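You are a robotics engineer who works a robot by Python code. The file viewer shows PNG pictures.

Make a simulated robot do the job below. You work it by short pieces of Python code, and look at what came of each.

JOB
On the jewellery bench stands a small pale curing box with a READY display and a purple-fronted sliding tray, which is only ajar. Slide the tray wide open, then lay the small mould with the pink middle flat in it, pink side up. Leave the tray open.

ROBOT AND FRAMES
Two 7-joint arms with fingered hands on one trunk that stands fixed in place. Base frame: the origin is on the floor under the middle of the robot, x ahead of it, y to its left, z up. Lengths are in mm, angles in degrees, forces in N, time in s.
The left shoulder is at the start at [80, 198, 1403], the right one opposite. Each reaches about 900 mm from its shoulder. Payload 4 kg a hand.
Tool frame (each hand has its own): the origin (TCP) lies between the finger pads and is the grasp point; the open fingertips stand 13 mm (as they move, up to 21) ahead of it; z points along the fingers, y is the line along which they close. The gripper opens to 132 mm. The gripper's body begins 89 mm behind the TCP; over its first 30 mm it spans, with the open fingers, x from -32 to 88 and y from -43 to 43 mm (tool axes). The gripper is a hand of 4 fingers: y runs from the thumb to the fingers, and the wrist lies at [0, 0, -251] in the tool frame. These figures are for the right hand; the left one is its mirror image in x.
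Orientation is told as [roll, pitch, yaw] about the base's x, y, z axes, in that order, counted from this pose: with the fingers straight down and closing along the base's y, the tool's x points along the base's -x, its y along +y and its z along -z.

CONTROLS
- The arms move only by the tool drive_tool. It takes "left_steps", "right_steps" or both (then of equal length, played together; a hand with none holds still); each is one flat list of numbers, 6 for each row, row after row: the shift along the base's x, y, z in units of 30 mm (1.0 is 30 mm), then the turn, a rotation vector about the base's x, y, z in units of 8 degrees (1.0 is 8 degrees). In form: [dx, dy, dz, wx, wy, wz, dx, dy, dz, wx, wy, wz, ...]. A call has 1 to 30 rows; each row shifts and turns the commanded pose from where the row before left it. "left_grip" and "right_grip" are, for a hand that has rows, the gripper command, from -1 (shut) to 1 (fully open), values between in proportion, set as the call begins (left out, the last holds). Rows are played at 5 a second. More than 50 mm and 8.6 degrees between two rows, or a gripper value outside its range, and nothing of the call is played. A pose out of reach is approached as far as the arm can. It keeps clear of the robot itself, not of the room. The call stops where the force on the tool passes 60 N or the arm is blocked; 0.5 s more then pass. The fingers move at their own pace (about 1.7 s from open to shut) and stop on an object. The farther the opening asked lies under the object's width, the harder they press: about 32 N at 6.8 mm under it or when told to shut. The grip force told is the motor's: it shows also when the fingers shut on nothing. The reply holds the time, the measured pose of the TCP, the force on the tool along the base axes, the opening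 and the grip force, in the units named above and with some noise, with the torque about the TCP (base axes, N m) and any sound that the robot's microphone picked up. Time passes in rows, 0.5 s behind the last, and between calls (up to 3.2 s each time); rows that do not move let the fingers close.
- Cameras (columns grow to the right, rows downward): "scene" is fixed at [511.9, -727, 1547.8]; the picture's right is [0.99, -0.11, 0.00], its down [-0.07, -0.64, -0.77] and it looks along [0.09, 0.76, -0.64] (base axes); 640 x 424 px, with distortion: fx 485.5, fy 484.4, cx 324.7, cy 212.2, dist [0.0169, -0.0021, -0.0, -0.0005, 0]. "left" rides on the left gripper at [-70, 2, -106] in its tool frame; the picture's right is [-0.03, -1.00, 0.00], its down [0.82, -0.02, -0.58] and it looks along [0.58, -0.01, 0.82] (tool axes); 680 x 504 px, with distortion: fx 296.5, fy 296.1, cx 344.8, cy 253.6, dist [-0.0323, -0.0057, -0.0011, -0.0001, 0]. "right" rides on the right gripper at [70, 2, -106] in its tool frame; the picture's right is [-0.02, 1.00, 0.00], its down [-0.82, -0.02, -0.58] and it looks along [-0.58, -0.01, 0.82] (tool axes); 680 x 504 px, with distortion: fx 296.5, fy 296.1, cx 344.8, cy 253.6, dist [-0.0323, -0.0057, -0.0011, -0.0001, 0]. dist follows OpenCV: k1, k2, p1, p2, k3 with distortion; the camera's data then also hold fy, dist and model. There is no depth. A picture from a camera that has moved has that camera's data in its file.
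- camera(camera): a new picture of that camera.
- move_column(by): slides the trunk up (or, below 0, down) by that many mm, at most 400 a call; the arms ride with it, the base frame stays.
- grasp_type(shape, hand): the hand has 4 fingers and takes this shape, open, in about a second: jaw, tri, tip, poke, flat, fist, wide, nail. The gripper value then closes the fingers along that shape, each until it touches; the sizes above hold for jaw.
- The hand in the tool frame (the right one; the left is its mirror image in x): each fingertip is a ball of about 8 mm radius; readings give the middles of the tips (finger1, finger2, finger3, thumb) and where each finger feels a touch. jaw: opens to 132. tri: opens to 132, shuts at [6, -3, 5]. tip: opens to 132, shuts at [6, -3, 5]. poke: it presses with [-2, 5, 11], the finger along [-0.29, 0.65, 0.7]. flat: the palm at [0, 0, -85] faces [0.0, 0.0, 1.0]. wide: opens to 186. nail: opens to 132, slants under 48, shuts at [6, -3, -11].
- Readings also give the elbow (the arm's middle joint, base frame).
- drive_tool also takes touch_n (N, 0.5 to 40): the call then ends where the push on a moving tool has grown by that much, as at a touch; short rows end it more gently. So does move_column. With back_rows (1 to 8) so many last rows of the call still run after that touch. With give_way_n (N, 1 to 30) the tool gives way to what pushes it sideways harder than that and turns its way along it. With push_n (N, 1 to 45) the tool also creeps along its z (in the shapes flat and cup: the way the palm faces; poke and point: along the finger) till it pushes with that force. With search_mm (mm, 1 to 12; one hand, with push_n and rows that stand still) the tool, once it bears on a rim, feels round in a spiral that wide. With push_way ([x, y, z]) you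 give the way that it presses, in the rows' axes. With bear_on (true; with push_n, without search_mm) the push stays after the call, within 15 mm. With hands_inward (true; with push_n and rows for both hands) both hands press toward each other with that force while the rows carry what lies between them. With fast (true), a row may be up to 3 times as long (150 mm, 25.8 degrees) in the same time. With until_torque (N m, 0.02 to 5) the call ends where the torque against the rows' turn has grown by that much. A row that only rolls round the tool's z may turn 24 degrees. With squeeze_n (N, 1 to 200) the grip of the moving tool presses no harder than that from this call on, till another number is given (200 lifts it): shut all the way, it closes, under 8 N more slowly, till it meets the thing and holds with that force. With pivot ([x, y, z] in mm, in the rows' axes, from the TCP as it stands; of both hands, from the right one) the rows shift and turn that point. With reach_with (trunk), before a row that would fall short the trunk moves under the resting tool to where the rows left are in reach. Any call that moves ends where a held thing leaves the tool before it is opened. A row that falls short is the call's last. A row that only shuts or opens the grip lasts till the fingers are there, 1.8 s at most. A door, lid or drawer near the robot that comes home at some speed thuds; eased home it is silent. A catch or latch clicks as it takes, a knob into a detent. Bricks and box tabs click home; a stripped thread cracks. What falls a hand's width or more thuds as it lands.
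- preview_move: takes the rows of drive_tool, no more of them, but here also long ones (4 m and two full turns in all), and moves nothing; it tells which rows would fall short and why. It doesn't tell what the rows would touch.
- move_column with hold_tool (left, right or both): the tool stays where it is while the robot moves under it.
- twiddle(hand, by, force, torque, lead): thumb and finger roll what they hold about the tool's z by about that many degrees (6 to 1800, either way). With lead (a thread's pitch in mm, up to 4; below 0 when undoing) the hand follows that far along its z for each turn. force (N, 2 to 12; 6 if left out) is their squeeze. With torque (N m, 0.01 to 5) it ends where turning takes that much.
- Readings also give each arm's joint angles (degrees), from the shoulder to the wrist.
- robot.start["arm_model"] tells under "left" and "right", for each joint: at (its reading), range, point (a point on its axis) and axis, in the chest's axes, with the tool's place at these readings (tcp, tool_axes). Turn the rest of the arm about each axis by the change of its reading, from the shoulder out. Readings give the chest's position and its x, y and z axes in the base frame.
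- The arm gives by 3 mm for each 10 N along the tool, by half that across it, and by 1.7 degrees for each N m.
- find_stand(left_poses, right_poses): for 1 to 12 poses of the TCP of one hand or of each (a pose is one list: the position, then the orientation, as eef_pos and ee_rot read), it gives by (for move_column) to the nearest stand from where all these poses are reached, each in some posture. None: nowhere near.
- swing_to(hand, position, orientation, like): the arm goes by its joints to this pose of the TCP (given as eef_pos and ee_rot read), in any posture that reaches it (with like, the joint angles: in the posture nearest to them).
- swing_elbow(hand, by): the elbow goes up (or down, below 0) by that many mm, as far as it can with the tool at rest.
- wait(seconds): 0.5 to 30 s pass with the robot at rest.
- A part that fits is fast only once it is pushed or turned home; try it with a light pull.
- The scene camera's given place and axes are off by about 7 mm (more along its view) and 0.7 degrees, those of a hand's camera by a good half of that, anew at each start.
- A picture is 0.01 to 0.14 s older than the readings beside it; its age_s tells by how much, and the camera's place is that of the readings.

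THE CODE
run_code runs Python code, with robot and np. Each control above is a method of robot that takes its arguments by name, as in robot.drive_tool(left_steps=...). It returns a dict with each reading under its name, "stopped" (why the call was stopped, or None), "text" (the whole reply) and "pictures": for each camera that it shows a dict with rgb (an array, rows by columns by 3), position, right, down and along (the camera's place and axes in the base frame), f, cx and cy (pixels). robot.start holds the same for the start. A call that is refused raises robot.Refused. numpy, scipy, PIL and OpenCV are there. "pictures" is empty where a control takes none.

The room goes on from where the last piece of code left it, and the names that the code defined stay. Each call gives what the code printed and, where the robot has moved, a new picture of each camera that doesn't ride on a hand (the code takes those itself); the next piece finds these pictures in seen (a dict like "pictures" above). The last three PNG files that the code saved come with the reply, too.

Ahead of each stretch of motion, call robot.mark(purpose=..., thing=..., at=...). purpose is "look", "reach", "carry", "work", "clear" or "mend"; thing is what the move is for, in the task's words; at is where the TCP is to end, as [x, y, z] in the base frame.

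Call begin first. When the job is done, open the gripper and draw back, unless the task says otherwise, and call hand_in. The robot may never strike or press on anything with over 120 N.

Request:
begin()

```text
The code runs in /workdir/runs/start0.
clock: 0.0
left_eef_pos: [590.6, 235.0, 1161.3]
left_ee_rot: [0.0, -0.1, -0.1]
left_wrist_force: [0.5, 0.5, -0.5]
left_moment: [-0.02, 0.01, 0.0]
left_gripper_width: 131.9
left_gripper_force: 0.2
left_shape: jaw
left_fingertips: [[-18.0, 74.1, 5.3], [18.1, 74.4, 4.7], [18.3, -74.3, 4.7], [-18.3, -74.1, 5.1]]
left_joint angles: [4.3, 22.0, 84.5, 6.2, 59.9, -147.7, 145.6]
left_elbow: [295.8, 211.7, 1331.1]
right_eef_pos: [347.5, -175.4, 1056.2]
right_ee_rot: [0.0, -0.1, -0.1]
right_wrist_force: [0.4, -0.3, -0.5]
right_moment: [-0.01, 0.02, 0.0]
right_gripper_width: 132.0
right_gripper_force: 0.0
right_shape: jaw
right_fingertips: [[18.4, 74.0, 5.2], [-17.7, 74.2, 5.7], [-17.9, -74.3, 5.4], [17.8, -73.7, 4.8]]
right_joint angles: [-4.7, -59.2, 92.9, 84.4, 105.8, 163.9, 20.5]
right_elbow: [60.5, -201.1, 1195.2]
trunk travel left (down, up): [-812.0, 28.0]
chest position: [3.3, -0.3, 1402.4]
chest axes: [[1.0, -0.0004, -0.0019], [0.0004, 1.0, -0.0001], [0.0019, 0.0001, 1.0]]
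at 0 s; pictures: scene
```

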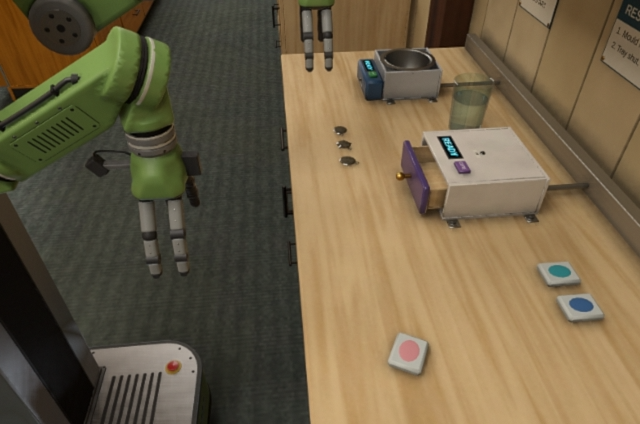

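```python
from PIL import Image
import numpy as np, cv2
print(robot.start.keys())
print(robot.start['arm_model'])
P={}
for c in ['scene','left','right']:
    r=robot.camera(camera=c)
    p=r['pictures'][c]; P[c]=p
    print(c,{k:v for k,v in p.items() if k!='rgb'})
    Image.fromarray(p['rgb']).resize((p['rgb'].shape[1]*2,p['rgb'].shape[0]*2),Image.LANCZOS).save(c+'.png')
```

```text
dict_keys(['stopped', 'text', 'clock', 'left_eef_pos', 'left_ee_rot', 'left_wrist_force', 'left_moment', 'left_gripper_width', 'left_gripper_force', 'left_shape', 'left_fingertips', 'left_joint angles', 'left_elbow', 'right_eef_pos', 'right_ee_rot', 'right_wrist_force', 'right_moment', 'right_gripper_width', 'right_gripper_force', 'right_shape', 'right_fingertips', 'right_joint angles', 'right_elbow', 'trunk travel left (down, up)', 'chest position', 'chest axes', 'pictures', 'arm_model'])
{'left': {'at': [4.26, 21.98, 84.51, 6.2, 59.91, -147.74, 145.63], 'range': [[-107.0, 107.0], [-66.0, 124.0], [-26.0, 95.0], [2.0, 147.0], [-164.0, 164.0], [-164.0, 164.0], [-172.0, 172.0]], 'point': [[77.1, 197.4, 100.4], [77.3, 197.4, 0.3], [140.3, 202.0, -155.3], [290.5, 213.2, -72.8], [394.2, 220.9, -68.1], [584.9, 235.1, 12.3], [585.2, 235.2, -57.7]], 'axis': [[-0.0019, -0.0001, 1.0], [0.0742, -0.9972, 0.0], [0.0742, -0.9972, 0.0], [0.0742, -0.9972, 0.0], [-0.9193, -0.0684, -0.3876], [-0.7172, -0.4887, 0.4968], [-0.004, -0.0011, 1.0]], 'slides': [False, False, False, False, False, False, False], 'tcp': [585.9, 235.4, -239.1], 'tool_axes': [[-1.0, 0.001, -0.004], [0.001, 1.0, 0.0011], [0.004, 0.0011, -1.0]]}, 'right': {'at': [-4.66, -59.18, 92.94, 84.36, 105.83, 163.87, 20.52], 'range': [[-107.0, 107.0], [-66.0, 124.0], [-26.0, 95.0], [2.0, 147.0], [-164.0, 164.0], [-164.0, 164.0], [-172.0, 172.0]], 'point':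 [[77.1, -197.7, 100.3], [77.3, -197.7, 0.3], [-66.3, -209.4, -86.1], [56.8, -199.4, -205.4], [159.6, -191.0, -191.0], [341.8, -176.1, -92.8], [342.0, -176.1, -162.8]], 'axis': [[0.0019, 0.0001, -1.0], [0.0813, -0.9967, 0.0], [0.0813, -0.9967, 0.0], [0.0813, -0.9967, 0.0], [0.8781, 0.0716, 0.473], [0.8128, 0.3032, -0.4974], [0.0033, 0.0003, -1.0]], 'slides': [False, False, False, False, False, False, False], 'tcp': [342.6, -176.1, -344.2], 'tool_axes': [[-1.0, 0.0006, -0.0033], [0.0006, 1.0, 0.0003], [0.0033, 0.0003, -1.0]]}}
scene {'position': array([ 511.9, -727. , 1547.8]), 'right': array([ 0.9937, -0.1119,  0.    ]), 'down': array([-0.0719, -0.6391, -0.7657]), 'along': array([ 0.0857,  0.7609, -0.6431]), 'f': 485.5, 'cx': 324.7, 'cy': 212.2, 'fy': 484.4, 'dist': array([ 0.0169, -0.0021, -0.    , -0.0005,  0.    ]), 'model': 'radial', 'age_s': 0.097}
left {'position': array([ 661.2,  236.3, 1268.6]), 'right': array([ 2.450e-02, -9.997e-01, -7.000e-04]), 'down': array([-0.8158, -0.0205,  0.578 ]), 'along': array([-0.5778, -0.0136, -0.816 ]), 'f': 296.5, 'cx': 344.8, 'cy': 253.6, 'fy': 296.1, 'dist': array([-0.0323, -0.0057, -0.0011, -0.0001,  0.    ]), 'model': 'radial', 'age_s': 0.087}
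right {'position': array([ 278.5, -173.8, 1162.8]), 'right': array([2.610e-02, 9.997e-01, 7.000e-04]), 'down': array([ 0.8169, -0.0217,  0.5764]), 'along': array([ 0.5762, -0.0145, -0.8172]), 'f': 296.5, 'cx': 344.8, 'cy': 253.6, 'fy': 296.1, 'dist': array([-0.0323, -0.0057, -0.0011, -0.0001,  0.    ]), 'model': 'radial', 'age_s': 0.079}
at 0 s; pictures: scene.png, left.png, right.png
```

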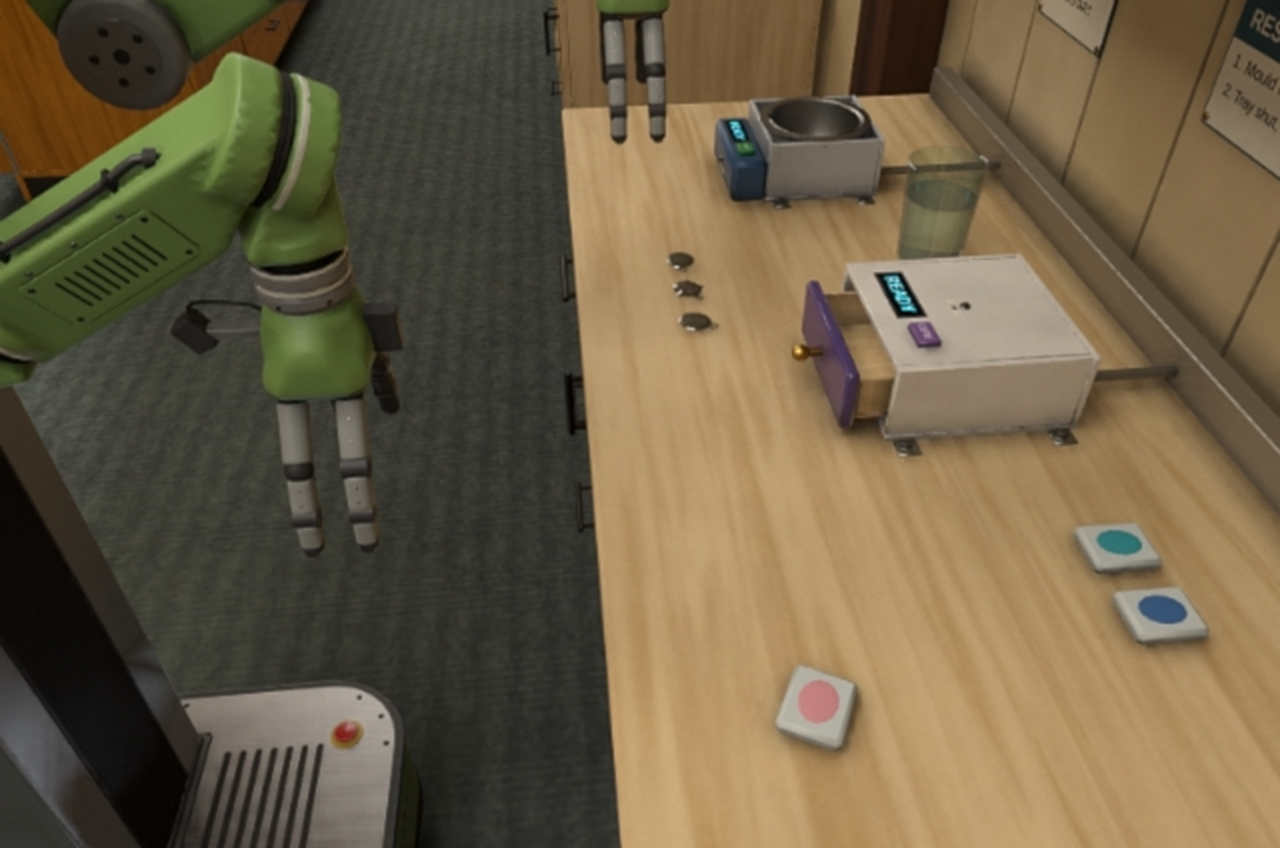

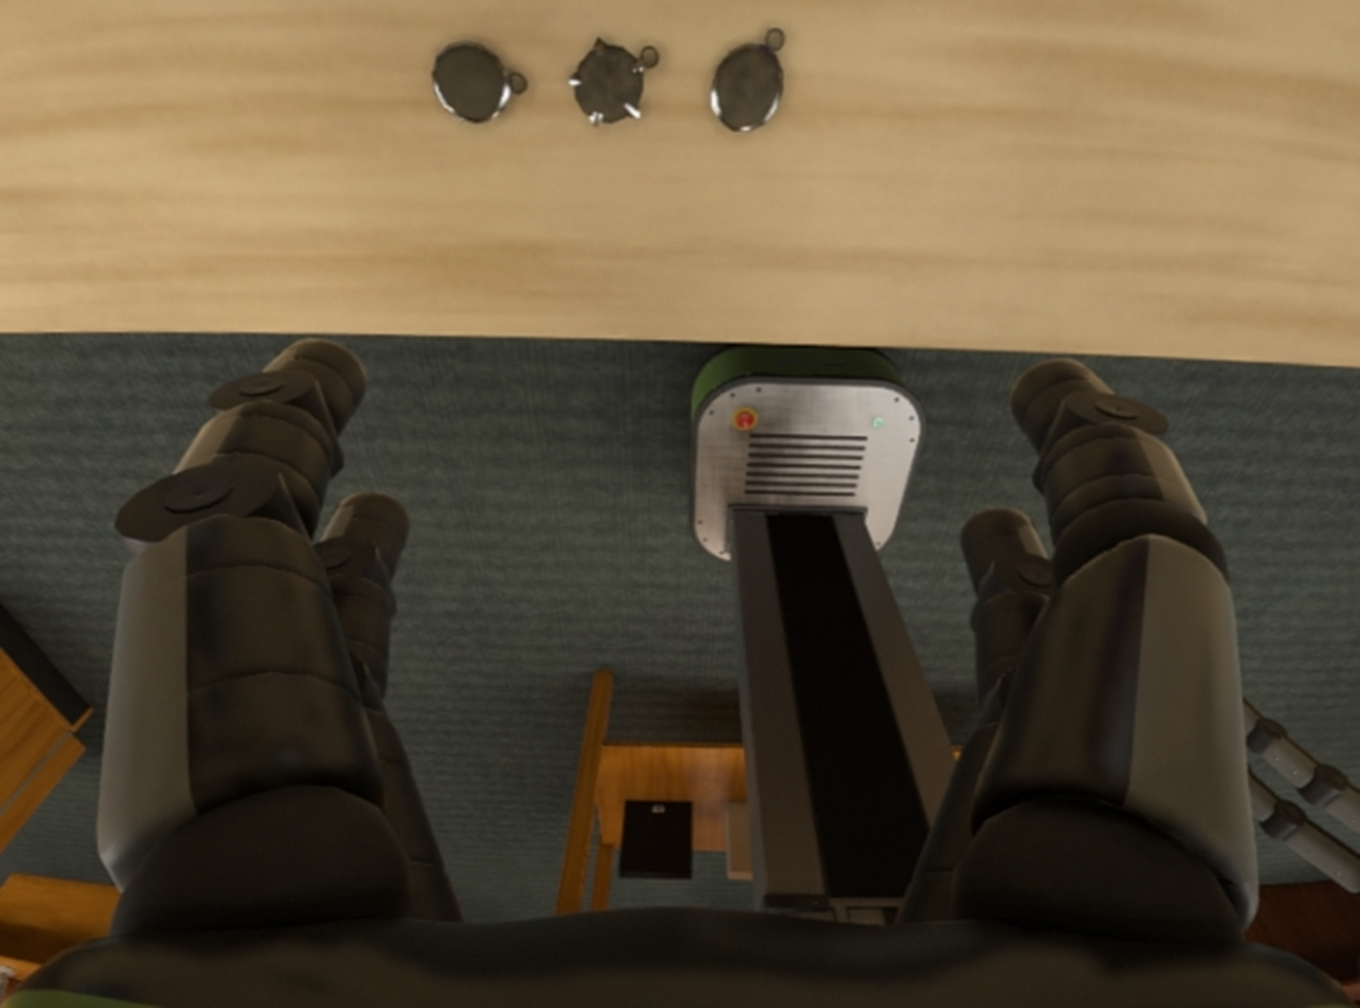

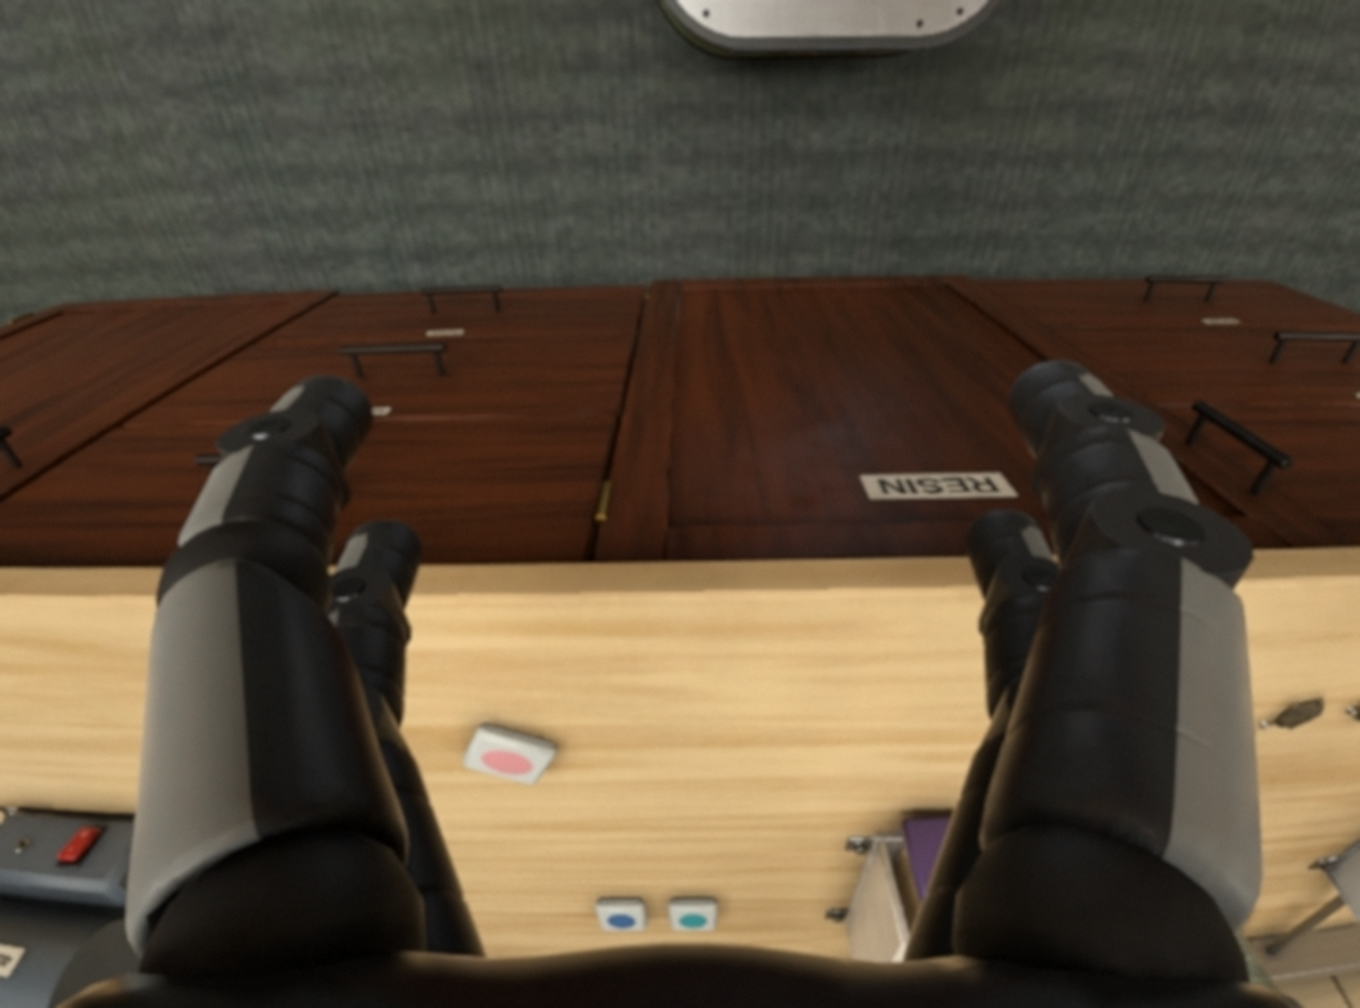

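```python
def K(p): return np.array([[p['f'],0,p['cx']],[0,p['fy'],p['cy']],[0,0,1.]])
def ray(p,u,v):
    n=cv2.undistortPoints(np.array([[[u,v]]],float),K(p),np.array(p['dist'],float))[0,0]
    d=np.array(p['right'])*n[0]+np.array(p['down'])*n[1]+np.array(p['along'])
    return np.array(p['position'],float),d/np.linalg.norm(d)
def onz(p,u,v,z):
    o,d=ray(p,u,v); return o+d*(z-o[2])/d[2]
def onx(p,u,v,x):
    o,d=ray(p,u,v); return o+d*(x-o[0])/d[0]
def tri(*obs):
    A=np.zeros((3,3));b=np.zeros(3);rs=[]
    for p,u,v in obs:
        o,d=ray(p,u,v);M=np.eye(3)-np.outer(d,d);A+=M;b+=M@o;rs.append((o,M))
    X=np.linalg.solve(A,b)
    return X.round(1),[round(float(np.linalg.norm(M@(X-o))),1) for o,M in rs]
def proj(p,X):
    X=np.atleast_2d(np.array(X,float))-np.array(p['position'])
    c=np.stack([X@p['right'],X@p['down'],X@p['along']],1)
    return cv2.projectPoints(c,np.zeros(3),np.zeros(3),K(p),np.array(p['dist'],float))[0][:,0]
def crop(p,x0,y0,x1,y1,s,name,pts=None):
    from PIL import ImageDraw
    im=Image.fromarray(p['rgb'][y0:y1,x0:x1]).resize(((x1-x0)*s,(y1-y0)*s),Image.BICUBIC)
    d=ImageDraw.Draw(im)
    st=10 if (x1-x0)<250 else 50
    for x in range((x0//st+1)*st,x1,st):
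        d.line([((x-x0+.5)*s,0),((x-x0+.5)*s,8)],fill=(255,255,0)); d.text(((x-x0+.5)*s-8,9),str(x),fill=(255,0,0))
    for y in range((y0//st+1)*st,y1,st):
        d.line([(0,(y-y0+.5)*s),(8,(y-y0+.5)*s)],fill=(255,255,0)); d.text((10,(y-y0+.5)*s-5),str(y),fill=(255,0,0))
    if pts is not None:
        for u,v in pts:
            a,b=(u-x0+.5)*s,(v-y0+.5)*s
            d.ellipse([a-3,b-3,a+3,b+3],outline=(0,255,0))
    im.save(name)
S,L,R=P['scene'],P['left'],P['right']
print('pink',tri((S,409,350.5),(R,253.2,381)))
print('teal',tri((S,559.3,270.8),(R,346.5,460.2)))
print('blue',tri((S,581,304.3),(R,310.5,460.2)))
print('pend',tri((S,340,130),(L,235.5,41)),tri((S,343.5,144),(L,304,41)),tri((S,347,160.5),(L,373.5,43.5)))
print('pend',tri((S,347,160.5),(L,373.5,43.5),(R,649.5,356)))
crop(S,385,110,565,240,7,'a.png')
crop(S,375,320,445,390,12,'b.png')
crop(R,400,390,500,490,10,'c.png')
```

```text
pink (array([ 684.2, -319.3,  916.2]), [2.6, 2.6])
teal (array([ 988.4, -187.4,  915.1]), [1.9, 1.9])
blue (array([ 987.2, -263.1,  915.2]), [2.2, 2.2])
pend (array([668.1, 344.1, 913.4]), [3.6, 3.6]) (array([668.2, 276.4, 913.6]), [2.8, 2.8]) (array([667.3, 207.7, 911.1]), [2.3, 2.3])
pend (array([657. , 222.9, 915.8]), [18.7, 16.4, 32.5])
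at 0 s; pictures: a.png, b.png, c.png
```

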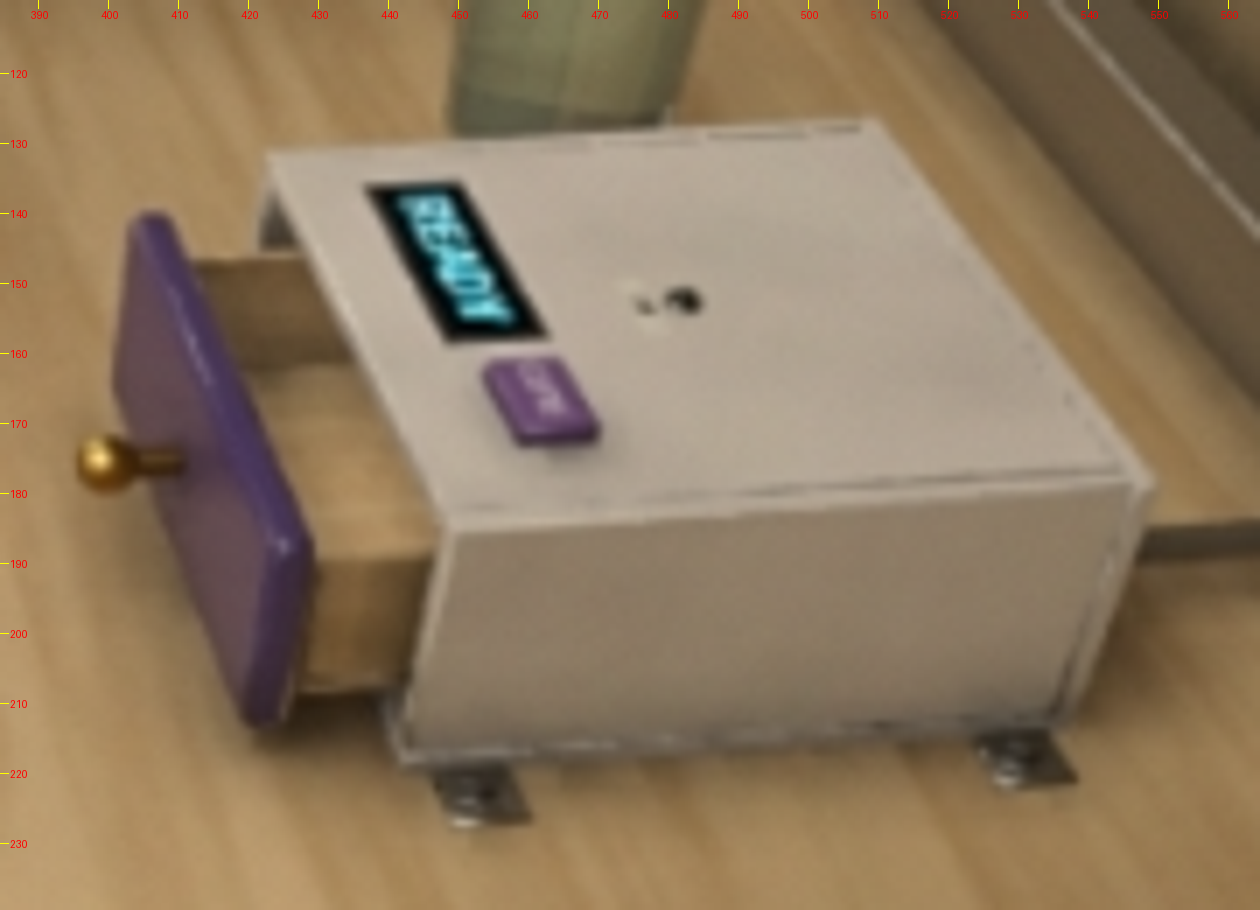

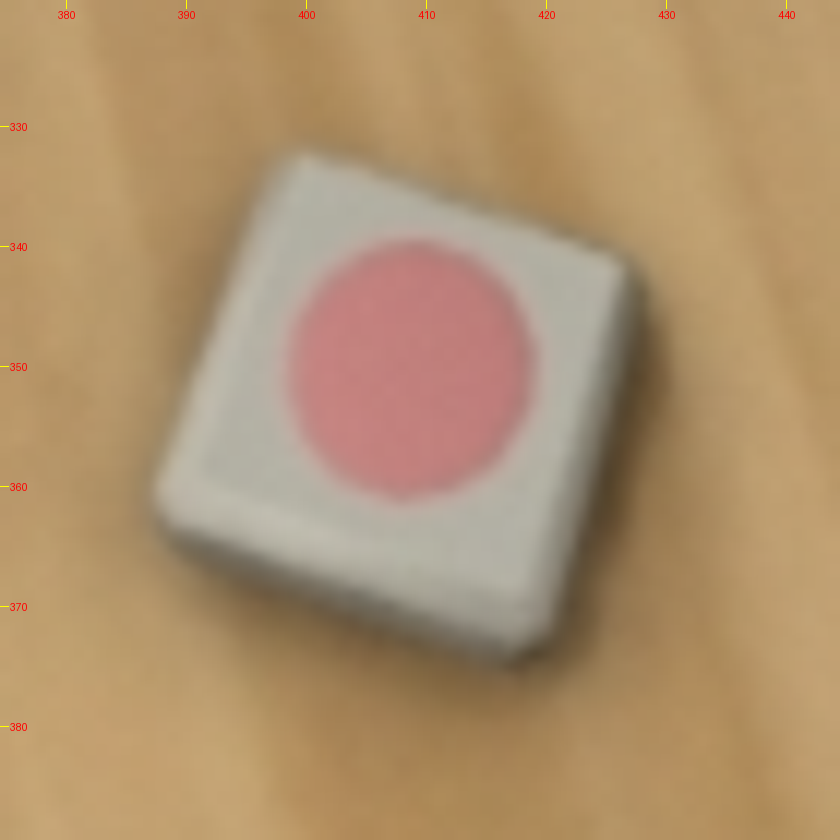

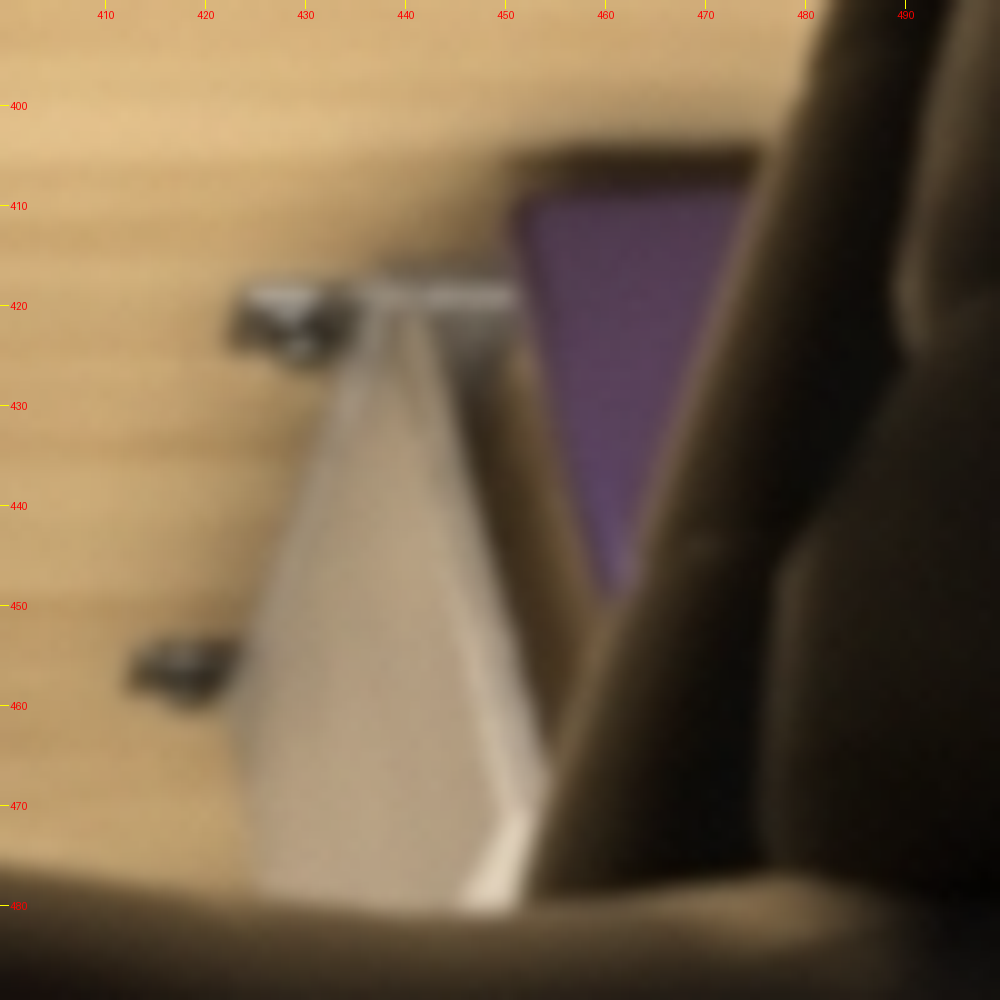

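```python
print('foot1',tri((S,453,222.5),(R,428.7,422.3)),'foot2',tri((S,531,217.5),(R,417.5,457)))
print('top front corner',tri((S,448.5,184),(R,452,471.5)))
print('bottom front corner',tri((S,441.5,218),(R,436,418.5)))
print('purple lower corner',tri((S,420,212.5),(R,451.5,408.5)))
print('purple upper corner',tri((S,425,187),(R,460.5,450)))
for z in (900,905):
  print('z',z,[onz(S,u,v,z).round(1) for u,v in [(453,222.5),(531,217.5),(441.5,218),(538,212)]])
  print(' edge',[onz(S,u,v,z).round(1) for u,v in [(281.5,55),(310,420)]],[onz(L,u,v,z).round(1) for u,v in [(10,166),(670,183)]],[onz(R,u,v,z).round(1) for u,v in [(10,298),(340,294),(670,288)]])
for z in (980,990):
  print('top',z,[onz(S,u,v,z).round(1) for u,v in [(448.5,184),(422.5,131.3),(510,126.5),(549.5,178.5)]])
print('mould',[onz(S,u,v,915).round(1) for u,v in [(399,332),(427,341),(419.5,370.5),(389,360)]])
crop(R,220,350,290,405,14,'a.png')
```

```text
foot1 (array([847.8, -31.9, 905.2]), [3.0, 3.0]) foot2 (array([1010. ,  -32.7,  904.3]), [2.5, 2.5])
top front corner (array([829.2, -16.4, 991.4]), [2.9, 2.9])
bottom front corner (array([826.4, -22.1, 909.5]), [4.0, 4.0])
purple lower corner (array([787.4,  -2.4, 911.5]), [3.8, 3.8])
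purple upper corner (array([788. ,  -5.9, 977.4]), [4.9, 4.9])
z 900 [array([852.4, -21.8, 900. ]), array([1015.2,  -24.5,  900. ]), array([833.4,  -5.6, 900. ]), array([1037.2,   -9.3,  900. ])]
 edge [array([546. , 876.2, 900. ]), array([ 528.6, -399.3,  900. ])] [array([531.3, 679.1, 900. ]), array([ 529.2, -212.4,  900. ])] [array([ 523.7, -615.4,  900. ]), array([ 523.1, -185.8,  900. ]), array([528.5, 229.7, 900. ])]
z 905 [array([849.8, -27.3, 905. ]), array([1011.4,  -29.9,  905. ]), array([831. , -11.2, 905. ]), array([1033.1,  -14.9,  905. ])]
 edge [array([545.7, 863.9, 905. ]), array([ 528.5, -401.9,  905. ])] [array([533. , 673.1, 905. ]), array([ 531. , -206.4,  905. ])] [array([ 519., -607.,  905.]), array([ 518.5, -185.6,  905. ]), array([523.7, 222.1, 905. ])]
top 980 [array([837.3,   3. , 980. ]), array([839.9, 204. , 980. ]), array([1044.8,  202. ,  980. ]), array([1040.7,   -1.8,  980. ])]
top 990 [array([831.6,  -9.8, 990. ]), array([834.1, 187.6, 990. ]), array([1035.4,  185.6,  990. ]), array([1031.4,  -14.6,  990. ])]
mould [array([ 679.1, -281.5,  915. ]), array([ 718. , -302.5,  915. ]), array([ 693.3, -350.8,  915. ]), array([ 652.9, -328.8,  915. ])]
at 0 s; pictures: a.png
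```

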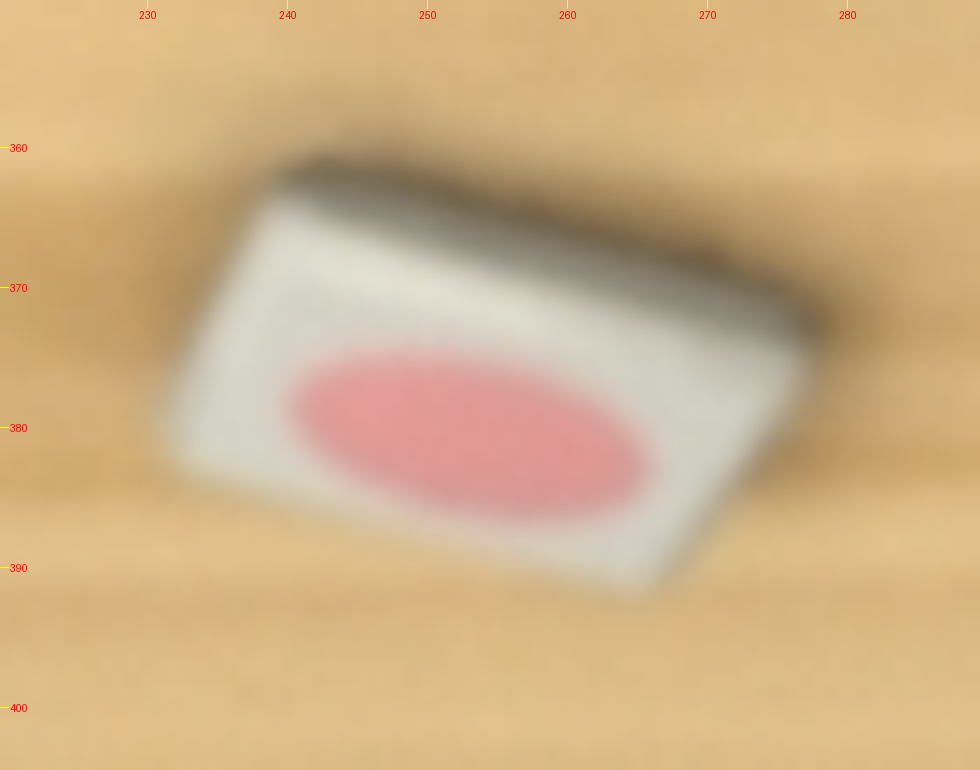

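```python
from scipy.spatial.transform import Rotation as Rot
def ony(p,u,v,y):
    o,d=ray(p,u,v); return o+d*(y-o[1])/d[1]
print('panel top',onz(S,405.5,140.5,978).round(1),onz(S,425,187,978).round(1))
for y in (80,85,90): print('knob',ony(S,399.3,175.6,y).round(1),'stem base',ony(S,411,175.3,y).round(1))
print('tray wall near top', ony(S,430,189.5,8).round(1),ony(S,444,189,8).round(1),'bottom',ony(S,430,208.5,8).round(1))
print('tray wall far top', ony(S,420,146.5,168).round(1),'floor',ony(S,425,162,168).round(1))
R0=np.diag([-1.,1,-1])
def Rm(rpy): return Rot.from_euler('xyz',rpy,degrees=True).as_matrix()@R0
def rows(p0,e0,p1,e1,n=None,step=35,astep=7):
    p0=np.array(p0,float);p1=np.array(p1,float)
    rv=Rot.from_matrix(Rm(e1)@Rm(e0).T).as_rotvec(degrees=True)
    if n is None: n=max(1,int(np.ceil(max(np.linalg.norm(p1-p0)/step,np.linalg.norm(rv)/astep))))
    return list(np.tile(np.r_[(p1-p0)/n/30,rv/n/8],n))
l0=robot.start['left_eef_pos'];le0=robot.start['left_ee_rot']
for pit in (-45,-60,-70):
    st=rows(l0,le0,[700,87,1000],[0,pit,0],n=10)+rows([700,87,1000],[0,pit,0],[760,87,945],[0,pit,0],n=3)+rows([760,87,945],[0,pit,0],[620,87,945],[0,pit,0],n=5)
    print(pit,robot.preview_move(left_steps=st)['text'])
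for t in (0,10,15,20,25,30,35,40):
    print(t,robot.find_stand(right_poses=[[684,-319,912,0,-t,-28]])['text'],'|',robot.find_stand(right_poses=[[740,70,930,0,-t,25]])['text'])
```

```text
panel top [793.3 172.9 978. ] [790.2   1.2 978. ]
knob [760.3  80.  951.4] stem base [785.5  80.  950.2]
knob [761.8  85.  947.7] stem base [787.2  85.  946.5]
knob [763.4  90.  944. ] stem base [788.9  90.  942.8]
tray wall near top [803.8   8.  965.6] [832.4   8.  964.4] bottom [810.9   8.  916.1]
tray wall far top [826.7 168.  963.1] floor [844.  168.  920.2]
-45 every row is in reach
left fingertips at the last pose, as now bent (base frame): [[634.0, 162.0, 955.0], [609.0, 162.0, 930.0], [609.0, 14.0, 929.0], [634.0, 14.0, 955.0]]
-60 every row is in reach
left fingertips at the last pose, as now bent (base frame): [[631.0, 162.0, 959.0], [613.0, 162.0, 928.0], [613.0, 14.0, 928.0], [631.0, 14.0, 959.0]]
-70 every row is in reach
left fingertips at the last pose, as now bent (base frame): [[629.0, 162.0, 961.0], [617.0, 162.0, 927.0], [617.0, 14.0, 927.0], [629.0, 14.0, 961.0]]
0 by: None | by: None
10 by: -200.0 | by: None
15 by: -200.0 | by: None
20 by: -200.0 | by: None
25 by: -200.0 | by: -200.0
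30 by: -200.0 | by: -200.0
35 by: -100.0 | by: -200.0
40 by: -100.0 | by: -300.0
at 0 s; pictures: scene
```

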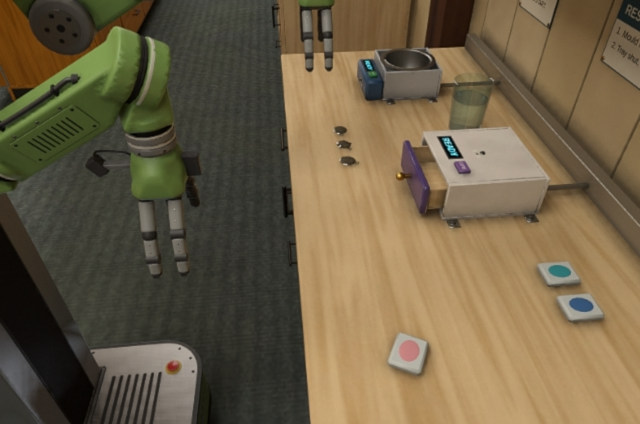

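```python
AM=robot.start['arm_model']
def fk(hand,q,chest=np.array([3.3,-0.3,1402.4])):
    m=AM[hand];T=np.eye(4);pts=[]
    for i in range(7):
        a=np.array(m['axis'][i]);a=a/np.linalg.norm(a);p=np.array(m['point'][i])
        pts.append(T[:3,:3]@p+T[:3,3]+chest)
        Rr=Rot.from_rotvec(a*np.radians(q[i]-m['at'][i])).as_matrix()
        Ti=np.eye(4);Ti[:3,:3]=Rr;Ti[:3,3]=p-Rr@p
        T=T@Ti
    return T[:3,:3]@np.array(m['tcp'])+T[:3,3]+chest, T[:3,:3]@np.array(m['tool_axes']).T, np.array(pts)
from scipy.optimize import least_squares
def ik(hand,pos,rpy,q0,dz=0):
    ch=np.array([3.3,-0.3,1402.4+dz]);rg=np.array(AM[hand]['range'],float);Rt=Rm(rpy)
    q0=np.clip(q0,rg[:,0]+.01,rg[:,1]-.01)
    def f(q):
        p,Rr,_=fk(hand,q,ch)
        return np.r_[p-pos,Rot.from_matrix(Rr@Rt.T).as_rotvec()*300,(q-q0)*0.01]
    s=least_squares(f,q0,bounds=(rg[:,0],rg[:,1]))
    return s.x,np.linalg.norm(s.fun[:6])
def track(hand,way,dz,q0=None):
    q=np.array(AM[hand]['at'] if q0 is None else q0,float)
    for (p0,e0),(p1,e1) in zip(way[:-1],way[1:]):
        for s in np.linspace(0,1,12)[1:]:
            q,e=ik(hand,np.array(p0)*(1-s)+np.array(p1)*s,np.array(e0)*(1-s)+np.array(e1)*s,q,dz)
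        print('  ',p1,e1,q.round(0),round(e,1),'elbow',fk(hand,q,np.array([3.3,-0.3,1402.4+dz]))[2][3].round(0))
r0=robot.start['right_eef_pos']
for dz in (-160,-200):
  print(dz,'plain'); track('right',[(r0,[0,0,0]),([660,-310,980],[0,-27,-28]),([684,-319,912],[0,-27,-28]),([700,-100,1050],[0,-27,0]),([760,70,1030],[0,-27,20]),([760,70,930],[0,-27,20])],dz)
  print(dz,'flip'); track('right',[(r0,[0,0,0]),([660,-310,980],[0,27,152]),([684,-319,912],[0,27,152]),([700,-100,1050],[0,27,180]),([760,70,1030],[0,27,200]),([760,70,930],[0,27,200])],dz)
  print(dz,'left'); track('left',[([590,235,1161+dz],[0,0,0]),([700,87,1000],[0,-55,0]),([760,87,945],[0,-55,0]),([620,87,945],[0,-55,0])],dz)
```

```text
-160 plain
   [660, -310, 980] [0, -27, -28] [  7.  18.  48.  62. 125. 128.  61.] 0.0 elbow [ 298. -224. 1046.]
   [684, -319, 912] [0, -27, -28] [  8.  21.  37.  60. 134. 113.  71.] 0.0 elbow [ 299. -227. 1025.]
   [700, -100, 1050] [0, -27, 0] [-11.  31.  48.  51. 127. 131.  51.] 0.0 elbow [ 335. -149. 1103.]
   [760, 70, 1030] [0, -27, 20] [-22.  62.  18.  32. 147. 103.  60.] 0.0 elbow [ 378.  -79. 1172.]
   [760, 70, 930] [0, -27, 20] [-22.  57.  12.  34. 153.  90.  65.] 0.0 elbow [ 369.  -83. 1124.]
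-160 flip
   [660, -310, 980] [0, 27, 152] [   7.    8.   74.   35.  133.  113. -109.] 0.0 elbow [ 275. -222. 1091.]
   [684, -319, 912] [0, 27, 152] [   8.   12.   62.   35.  140.  101. -102.] 0.0 elbow [ 286. -226. 1069.]
   [700, -100, 1050] [0, 27, 180] [ -11.   26.   70.   26.  136.  117. -120.] 0.0 elbow [ 312. -153. 1145.]
   [760, 70, 1030] [0, 27, 200] [ -22.   61.   31.   15.  150.   95. -117.] 0.0 elbow [ 372.  -82. 1201.]
   [760, 70, 930] [0, 27, 200] [ -22.   55.   24.   18.  155.   84. -112.] 0.0 elbow [ 367.  -83. 1150.]
-160 left
   [700, 87, 1000] [0, -55, 0] [-15.  -7.  69.  58.   8. -77. 126.] 0.0 elbow [ 219.  160. 1028.]
   [760, 87, 945] [0, -55, 0] [-13.   7.  55.  46.   4. -64. 123.] 0.0 elbow [ 261.  155. 1029.]
   [620, 87, 945] [0, -55, 0] [-18. -28.  70.  74.   4. -74. 129.] 0.0 elbow [137. 179. 993.]
-200 plain
   [660, -310, 980] [0, -27, -28] [  7.  20.  52.  59. 121. 134.  57.] 0.0 elbow [ 308. -226. 1030.]
   [684, -319, 912] [0, -27, -28] [  8.  22.  41.  59. 130. 119.  67.] 0.0 elbow [ 308. -228. 1003.]
   [700, -100, 1050] [0, -27, 0] [-11.  35.  51.  47. 124. 136.  48.] 0.0 elbow [ 343. -147. 1091.]
   [760, 70, 1030] [0, -27, 20] [-22.  67.  18.  30. 145. 107.  58.] 0.0 elbow [ 382.  -77. 1157.]
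   [760, 70, 930] [0, -27, 20] [-22.  58.  14.  34. 150.  96.  63.] 0.0 elbow [ 372.  -81. 1099.]
-200 flip
   [660, -310, 980] [0, 27, 152] [   7.   13.   74.   37.  129.  121. -114.] 0.0 elbow [ 287. -223. 1066.]
   [684, -319, 912] [0, 27, 152] [   8.   15.   62.   38.  136.  109. -107.] 0.0 elbow [ 294. -227. 1039.]
   [700, -100, 1050] [0, 27, 180] [ -11.   31.   69.   26.  132.  123. -124.] 0.0 elbow [ 323. -151. 1124.]
   [760, 70, 1030] [0, 27, 200] [ -22.   65.   29.   16.  148.  101. -119.] 0.0 elbow [ 376.  -80. 1181.]
   [760, 70, 930] [0, 27, 200] [ -22.   56.   26.   21.  152.   90. -115.] 0.0 elbow [ 369.  -83. 1121.]
-200 left
   [700, 87, 1000] [0, -55, 0] [-15.  -5.  72.  57.  11. -83. 127.] 0.0 elbow [ 230.  157. 1003.]
   [760, 87, 945] [0, -55, 0] [-13.   8.  59.  46.   7. -70. 123.] 0.0 elbow [ 267.  154. 1003.]
   [620, 87, 945] [0, -55, 0] [-18. -27.  74.  74.   7. -80. 130.] 0.0 elbow [148. 175. 964.]
at 0 s; pictures: none, as the robot has not moved
```

```python
def show(r,h):
    print('stopped',r['stopped'],'t',r['clock'])
    for k in ['eef_pos','ee_rot','wrist_force','moment','gripper_width','gripper_force','fingertips','joint angles','elbow']:
        print(' ',k,r.get(h+'_'+k))
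robot.mark(purpose='reach',thing='knob of the purple-fronted tray',at=[758,86,947])
r=robot.move_column(by=-160)
r=robot.grasp_type(shape='tip',hand='left')
print(r['text'])
```

```text
clock: 3.4
left_eef_pos: [590.8, 236.5, 1001.3]
left_ee_rot: [0.0, 0.0, -0.1]
left_wrist_force: [-0.6, -1.0, -0.4]
left_moment: [0.0, -0.02, -0.03]
left_gripper_width: 131.9
left_gripper_force: 0.2
left_shape: tip
left_fingertips: [[-18.0, 74.1, 5.3], [18.1, 74.4, 4.7], [18.3, -74.3, 4.7], [-18.3, -74.1, 5.1]]
left_joint angles: [4.2, 21.4, 83.5, 7.8, 60.1, -148.0, 145.8]
left_elbow: [295.9, 212.6, 1170.8]
right_eef_pos: [346.6, -176.3, 897.0]
right_ee_rot: [0.0, 0.0, -0.1]
right_wrist_force: [0.4, -0.5, -0.1]
right_moment: [-0.07, -0.03, -0.03]
right_gripper_width: 132.0
right_gripper_force: 0.0
right_shape: jaw
right_fingertips: [[18.4, 74.0, 5.2], [-17.7, 74.2, 5.7], [-17.9, -74.3, 5.4], [17.8, -73.7, 4.8]]
right_joint angles: [-4.7, -57.7, 90.8, 85.2, 104.8, 165.0, 19.5]
right_elbow: [60.5, -197.6, 1034.5]
trunk travel left (down, up): [-657.0, 183.0]
chest position: [1.6, -0.3, 1246.6]
chest axes: [[1.0, 0.0, -0.0019], [0.0, 1.0, -0.0001], [0.0019, 0.0001, 1.0]]
at 3 s; pictures: scene
```

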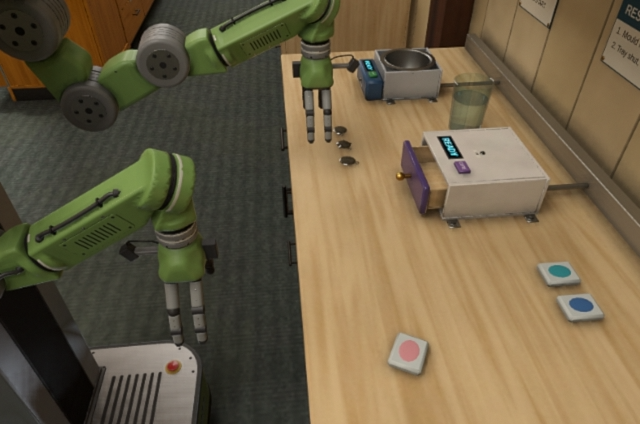

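```python
from scipy.spatial.transform import Slerp
from scipy.interpolate import CubicSpline
def path(poses,step=36,astep=7.5,nmin=2):
    # smooth rows through poses [(pos,rpy),...]
    ps=np.array([p for p,e in poses],float);Rs=Rot.from_matrix([Rm(e) for p,e in poses])
    d=[max(np.linalg.norm(ps[i+1]-ps[i])/step,np.degrees((Rs[i+1]*Rs[i].inv()).magnitude())/astep,1e-3) for i in range(len(ps)-1)]
    t=np.r_[0,np.cumsum(d)]
    cs=CubicSpline(t,ps,bc_type='natural') if len(ps)>2 else (lambda s:ps[0]+np.outer(s/t[-1],ps[1]-ps[0]))
    sl=Slerp(t,Rs)
    n=max(nmin,int(np.ceil(t[-1]+1)))
    w=np.ones(n); 
    if n>2: w[0]=w[-1]=0.5
    s=np.clip(np.r_[0,np.cumsum(w)]/w.sum()*t[-1],0,t[-1])
    X=cs(s);Q=sl(s)
    out=np.c_[np.diff(X,axis=0)/30,(Q[1:]*Q[:-1].inv()).as_rotvec(degrees=True)/8]
    return out
def flat(a): return [float(x) for x in np.asarray(a).ravel()]
def cur(r,h): return (r[h+'_eef_pos'],r[h+'_ee_rot'])
def g(w): return w/66-1
def snap(c,name=None,s=2):
    p=robot.camera(camera=c)['pictures'][c]
    if name: Image.fromarray(p['rgb']).resize((p['rgb'].shape[1]*s,p['rgb'].shape[0]*s),Image.LANCZOS).save(name)
    return p
st=path([cur(r,'left'),([708,86,978],[0,-60,0])])
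print(len(st),robot.preview_move(left_steps=flat(st))['text'])
r=robot.drive_tool(left_steps=flat(st),left_grip=g(44))
show(r,'left')
L1=snap('left','a.png')
```

```text
10 every row is in reach
left fingertips at the last pose, as now bent (base frame): [[719.0, 159.0, 991.0], [701.0, 159.0, 960.0], [702.0, 11.0, 960.0], [719.0, 11.0, 991.0]]
stopped None t 6.3
  eef_pos [706.7, 85.0, 976.8]
  ee_rot [-0.1, -59.7, 0.4]
  wrist_force [-0.4, -0.2, -0.1]
  moment [-0.01, 0.0, 0.01]
  gripper_width 43.2
  gripper_force 0.1
  fingertips [[-18.3, 30.4, 4.5], [17.5, 29.8, 4.0], [17.6, -29.7, 4.9], [-18.3, -30.0, 4.6]]
  joint angles [-15.6, -9.1, 62.9, 60.6, 1.8, -66.5, 125.5]
  elbow [205.3, 163.2, 1014.0]
at 6 s; pictures: scene, a.png
```

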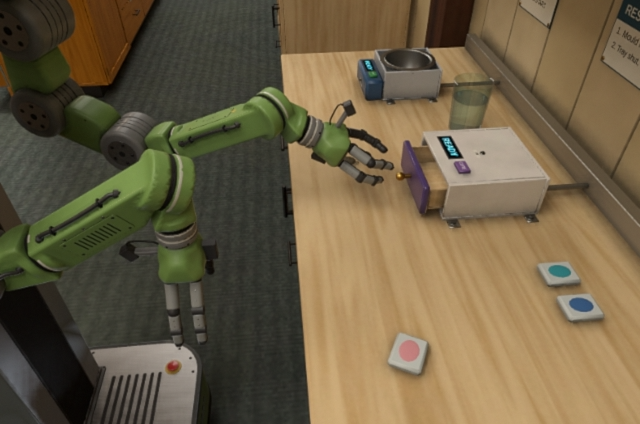

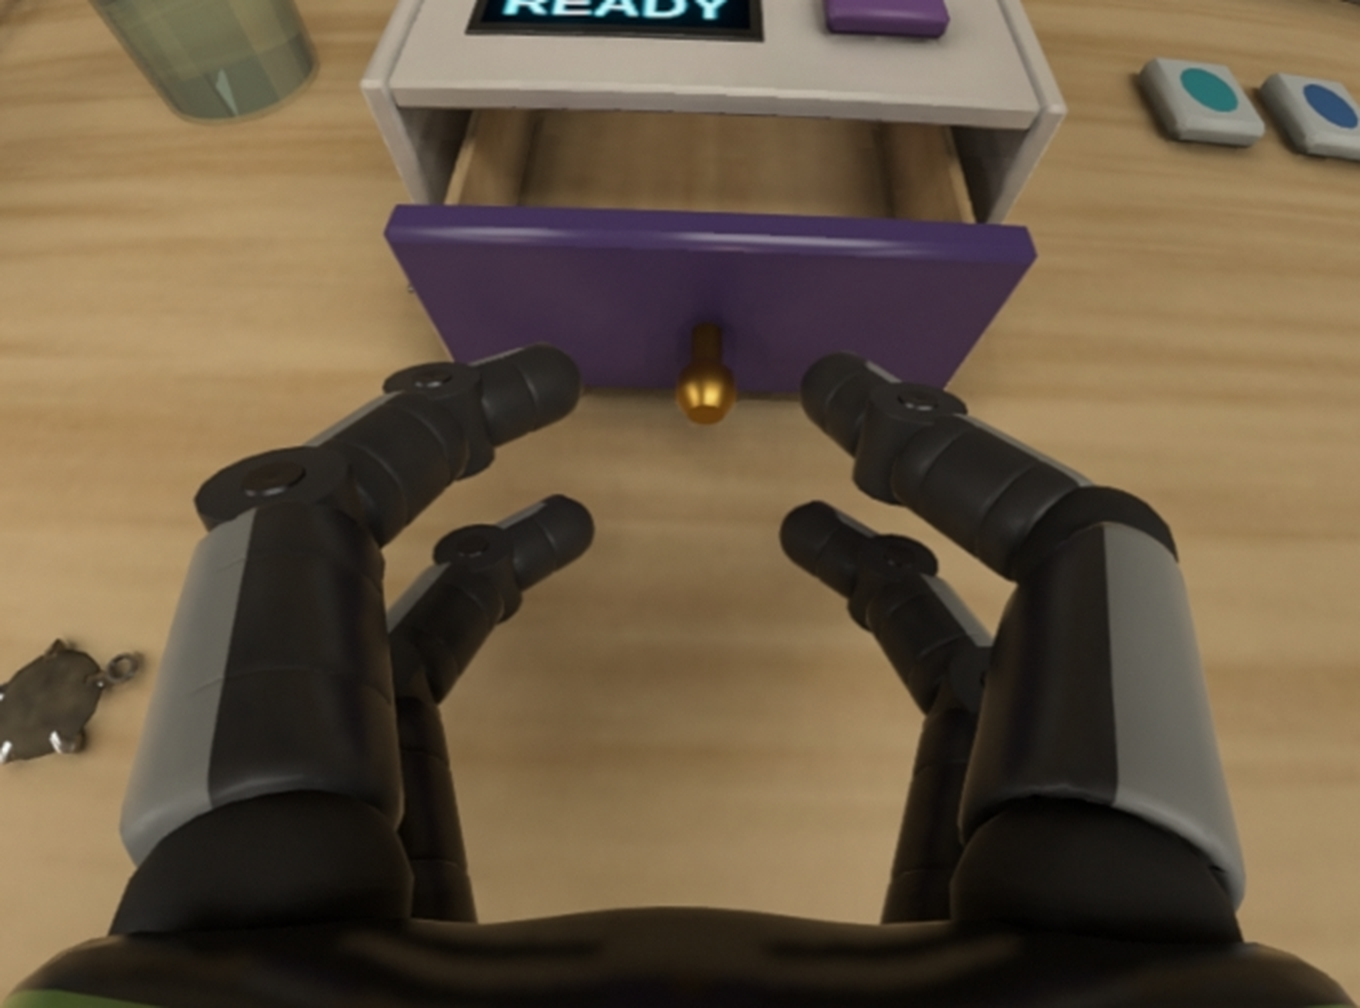

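```python
S1=seen['scene']
crop(L1,320,140,390,230,11,'a.png')
pos=np.array(r['left_eef_pos']);Rl=Rm(r['left_ee_rot'])
tips=np.array(r['left_fingertips'])@Rl.T+pos
print(tips.round(1)); print('L',proj(L1,tips).round(1)); print('S',proj(S1,tips).round(1))
crop(S1,340,125,440,225,10,'b.png',proj(S1,tips))
crop(L1,240,160,460,300,5,'c.png',proj(L1,tips))
print('knob',tri((S,399.3,175.6),(L1,353,196.5)),'base',tri((S,411,175.3),(L1,353,166)))
print('panel near',tri((S,425,187),(L1,514,121),(R,460.5,450)),'far',tri((S,405.5,141),(L1,196,110)))
print('box near',tri((S,448.5,184),(L1,530,53),(R,452,471.5)),'far',tri((S,422.5,131.3),(L1,182,39)))
print('teal',tri((S,559.3,270.8),(L1,604.3,44.5)),tri((L1,604.3,44.5),(R,346.5,460.2)))
print('pend',tri((L,373.5,43.5),(L1,10,352)),tri((L,304,41),(L1,25,352)))
```

```text
[[719.7 115.5 990.3]
 [701.2 114.8 959.6]
 [702.2  55.3 959.2]
 [720.1  55.1 990.3]]
L [[269.3 198.3]
 [279.5 268.4]
 [404.1 269.8]
 [417.2 201.5]]
S [[378.2 152. ]
 [368.7 164.8]
 [374.5 181.4]
 [384.4 168.3]]
knob (array([757. ,  80.2, 948.2]), [4.4, 4.4]) base (array([782.5,  80.5, 946. ]), [4.8, 4.8])
panel near (array([786.1,  -7.4, 978. ]), [5.6, 1.6, 4.3]) far (array([791.7, 170.6, 975.2]), [2.8, 2.8])
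box near (array([826.4, -18.7, 992.3]), [4.2, 2.2, 2.4]) far (array([832.1, 182.6, 990.4]), [2.4, 2.4])
teal (array([ 984.4, -190.4,  919. ]), [2.2, 2.2]) (array([ 980. , -188.6,  917.7]), [1.2, 1.2])
pend (array([660.8, 213.2, 974.3]), [3.6, 3.6]) (array([663.9, 277.8, 905.6]), [1.6, 1.6])
at 6 s; pictures: a.png, b.png, c.png
```

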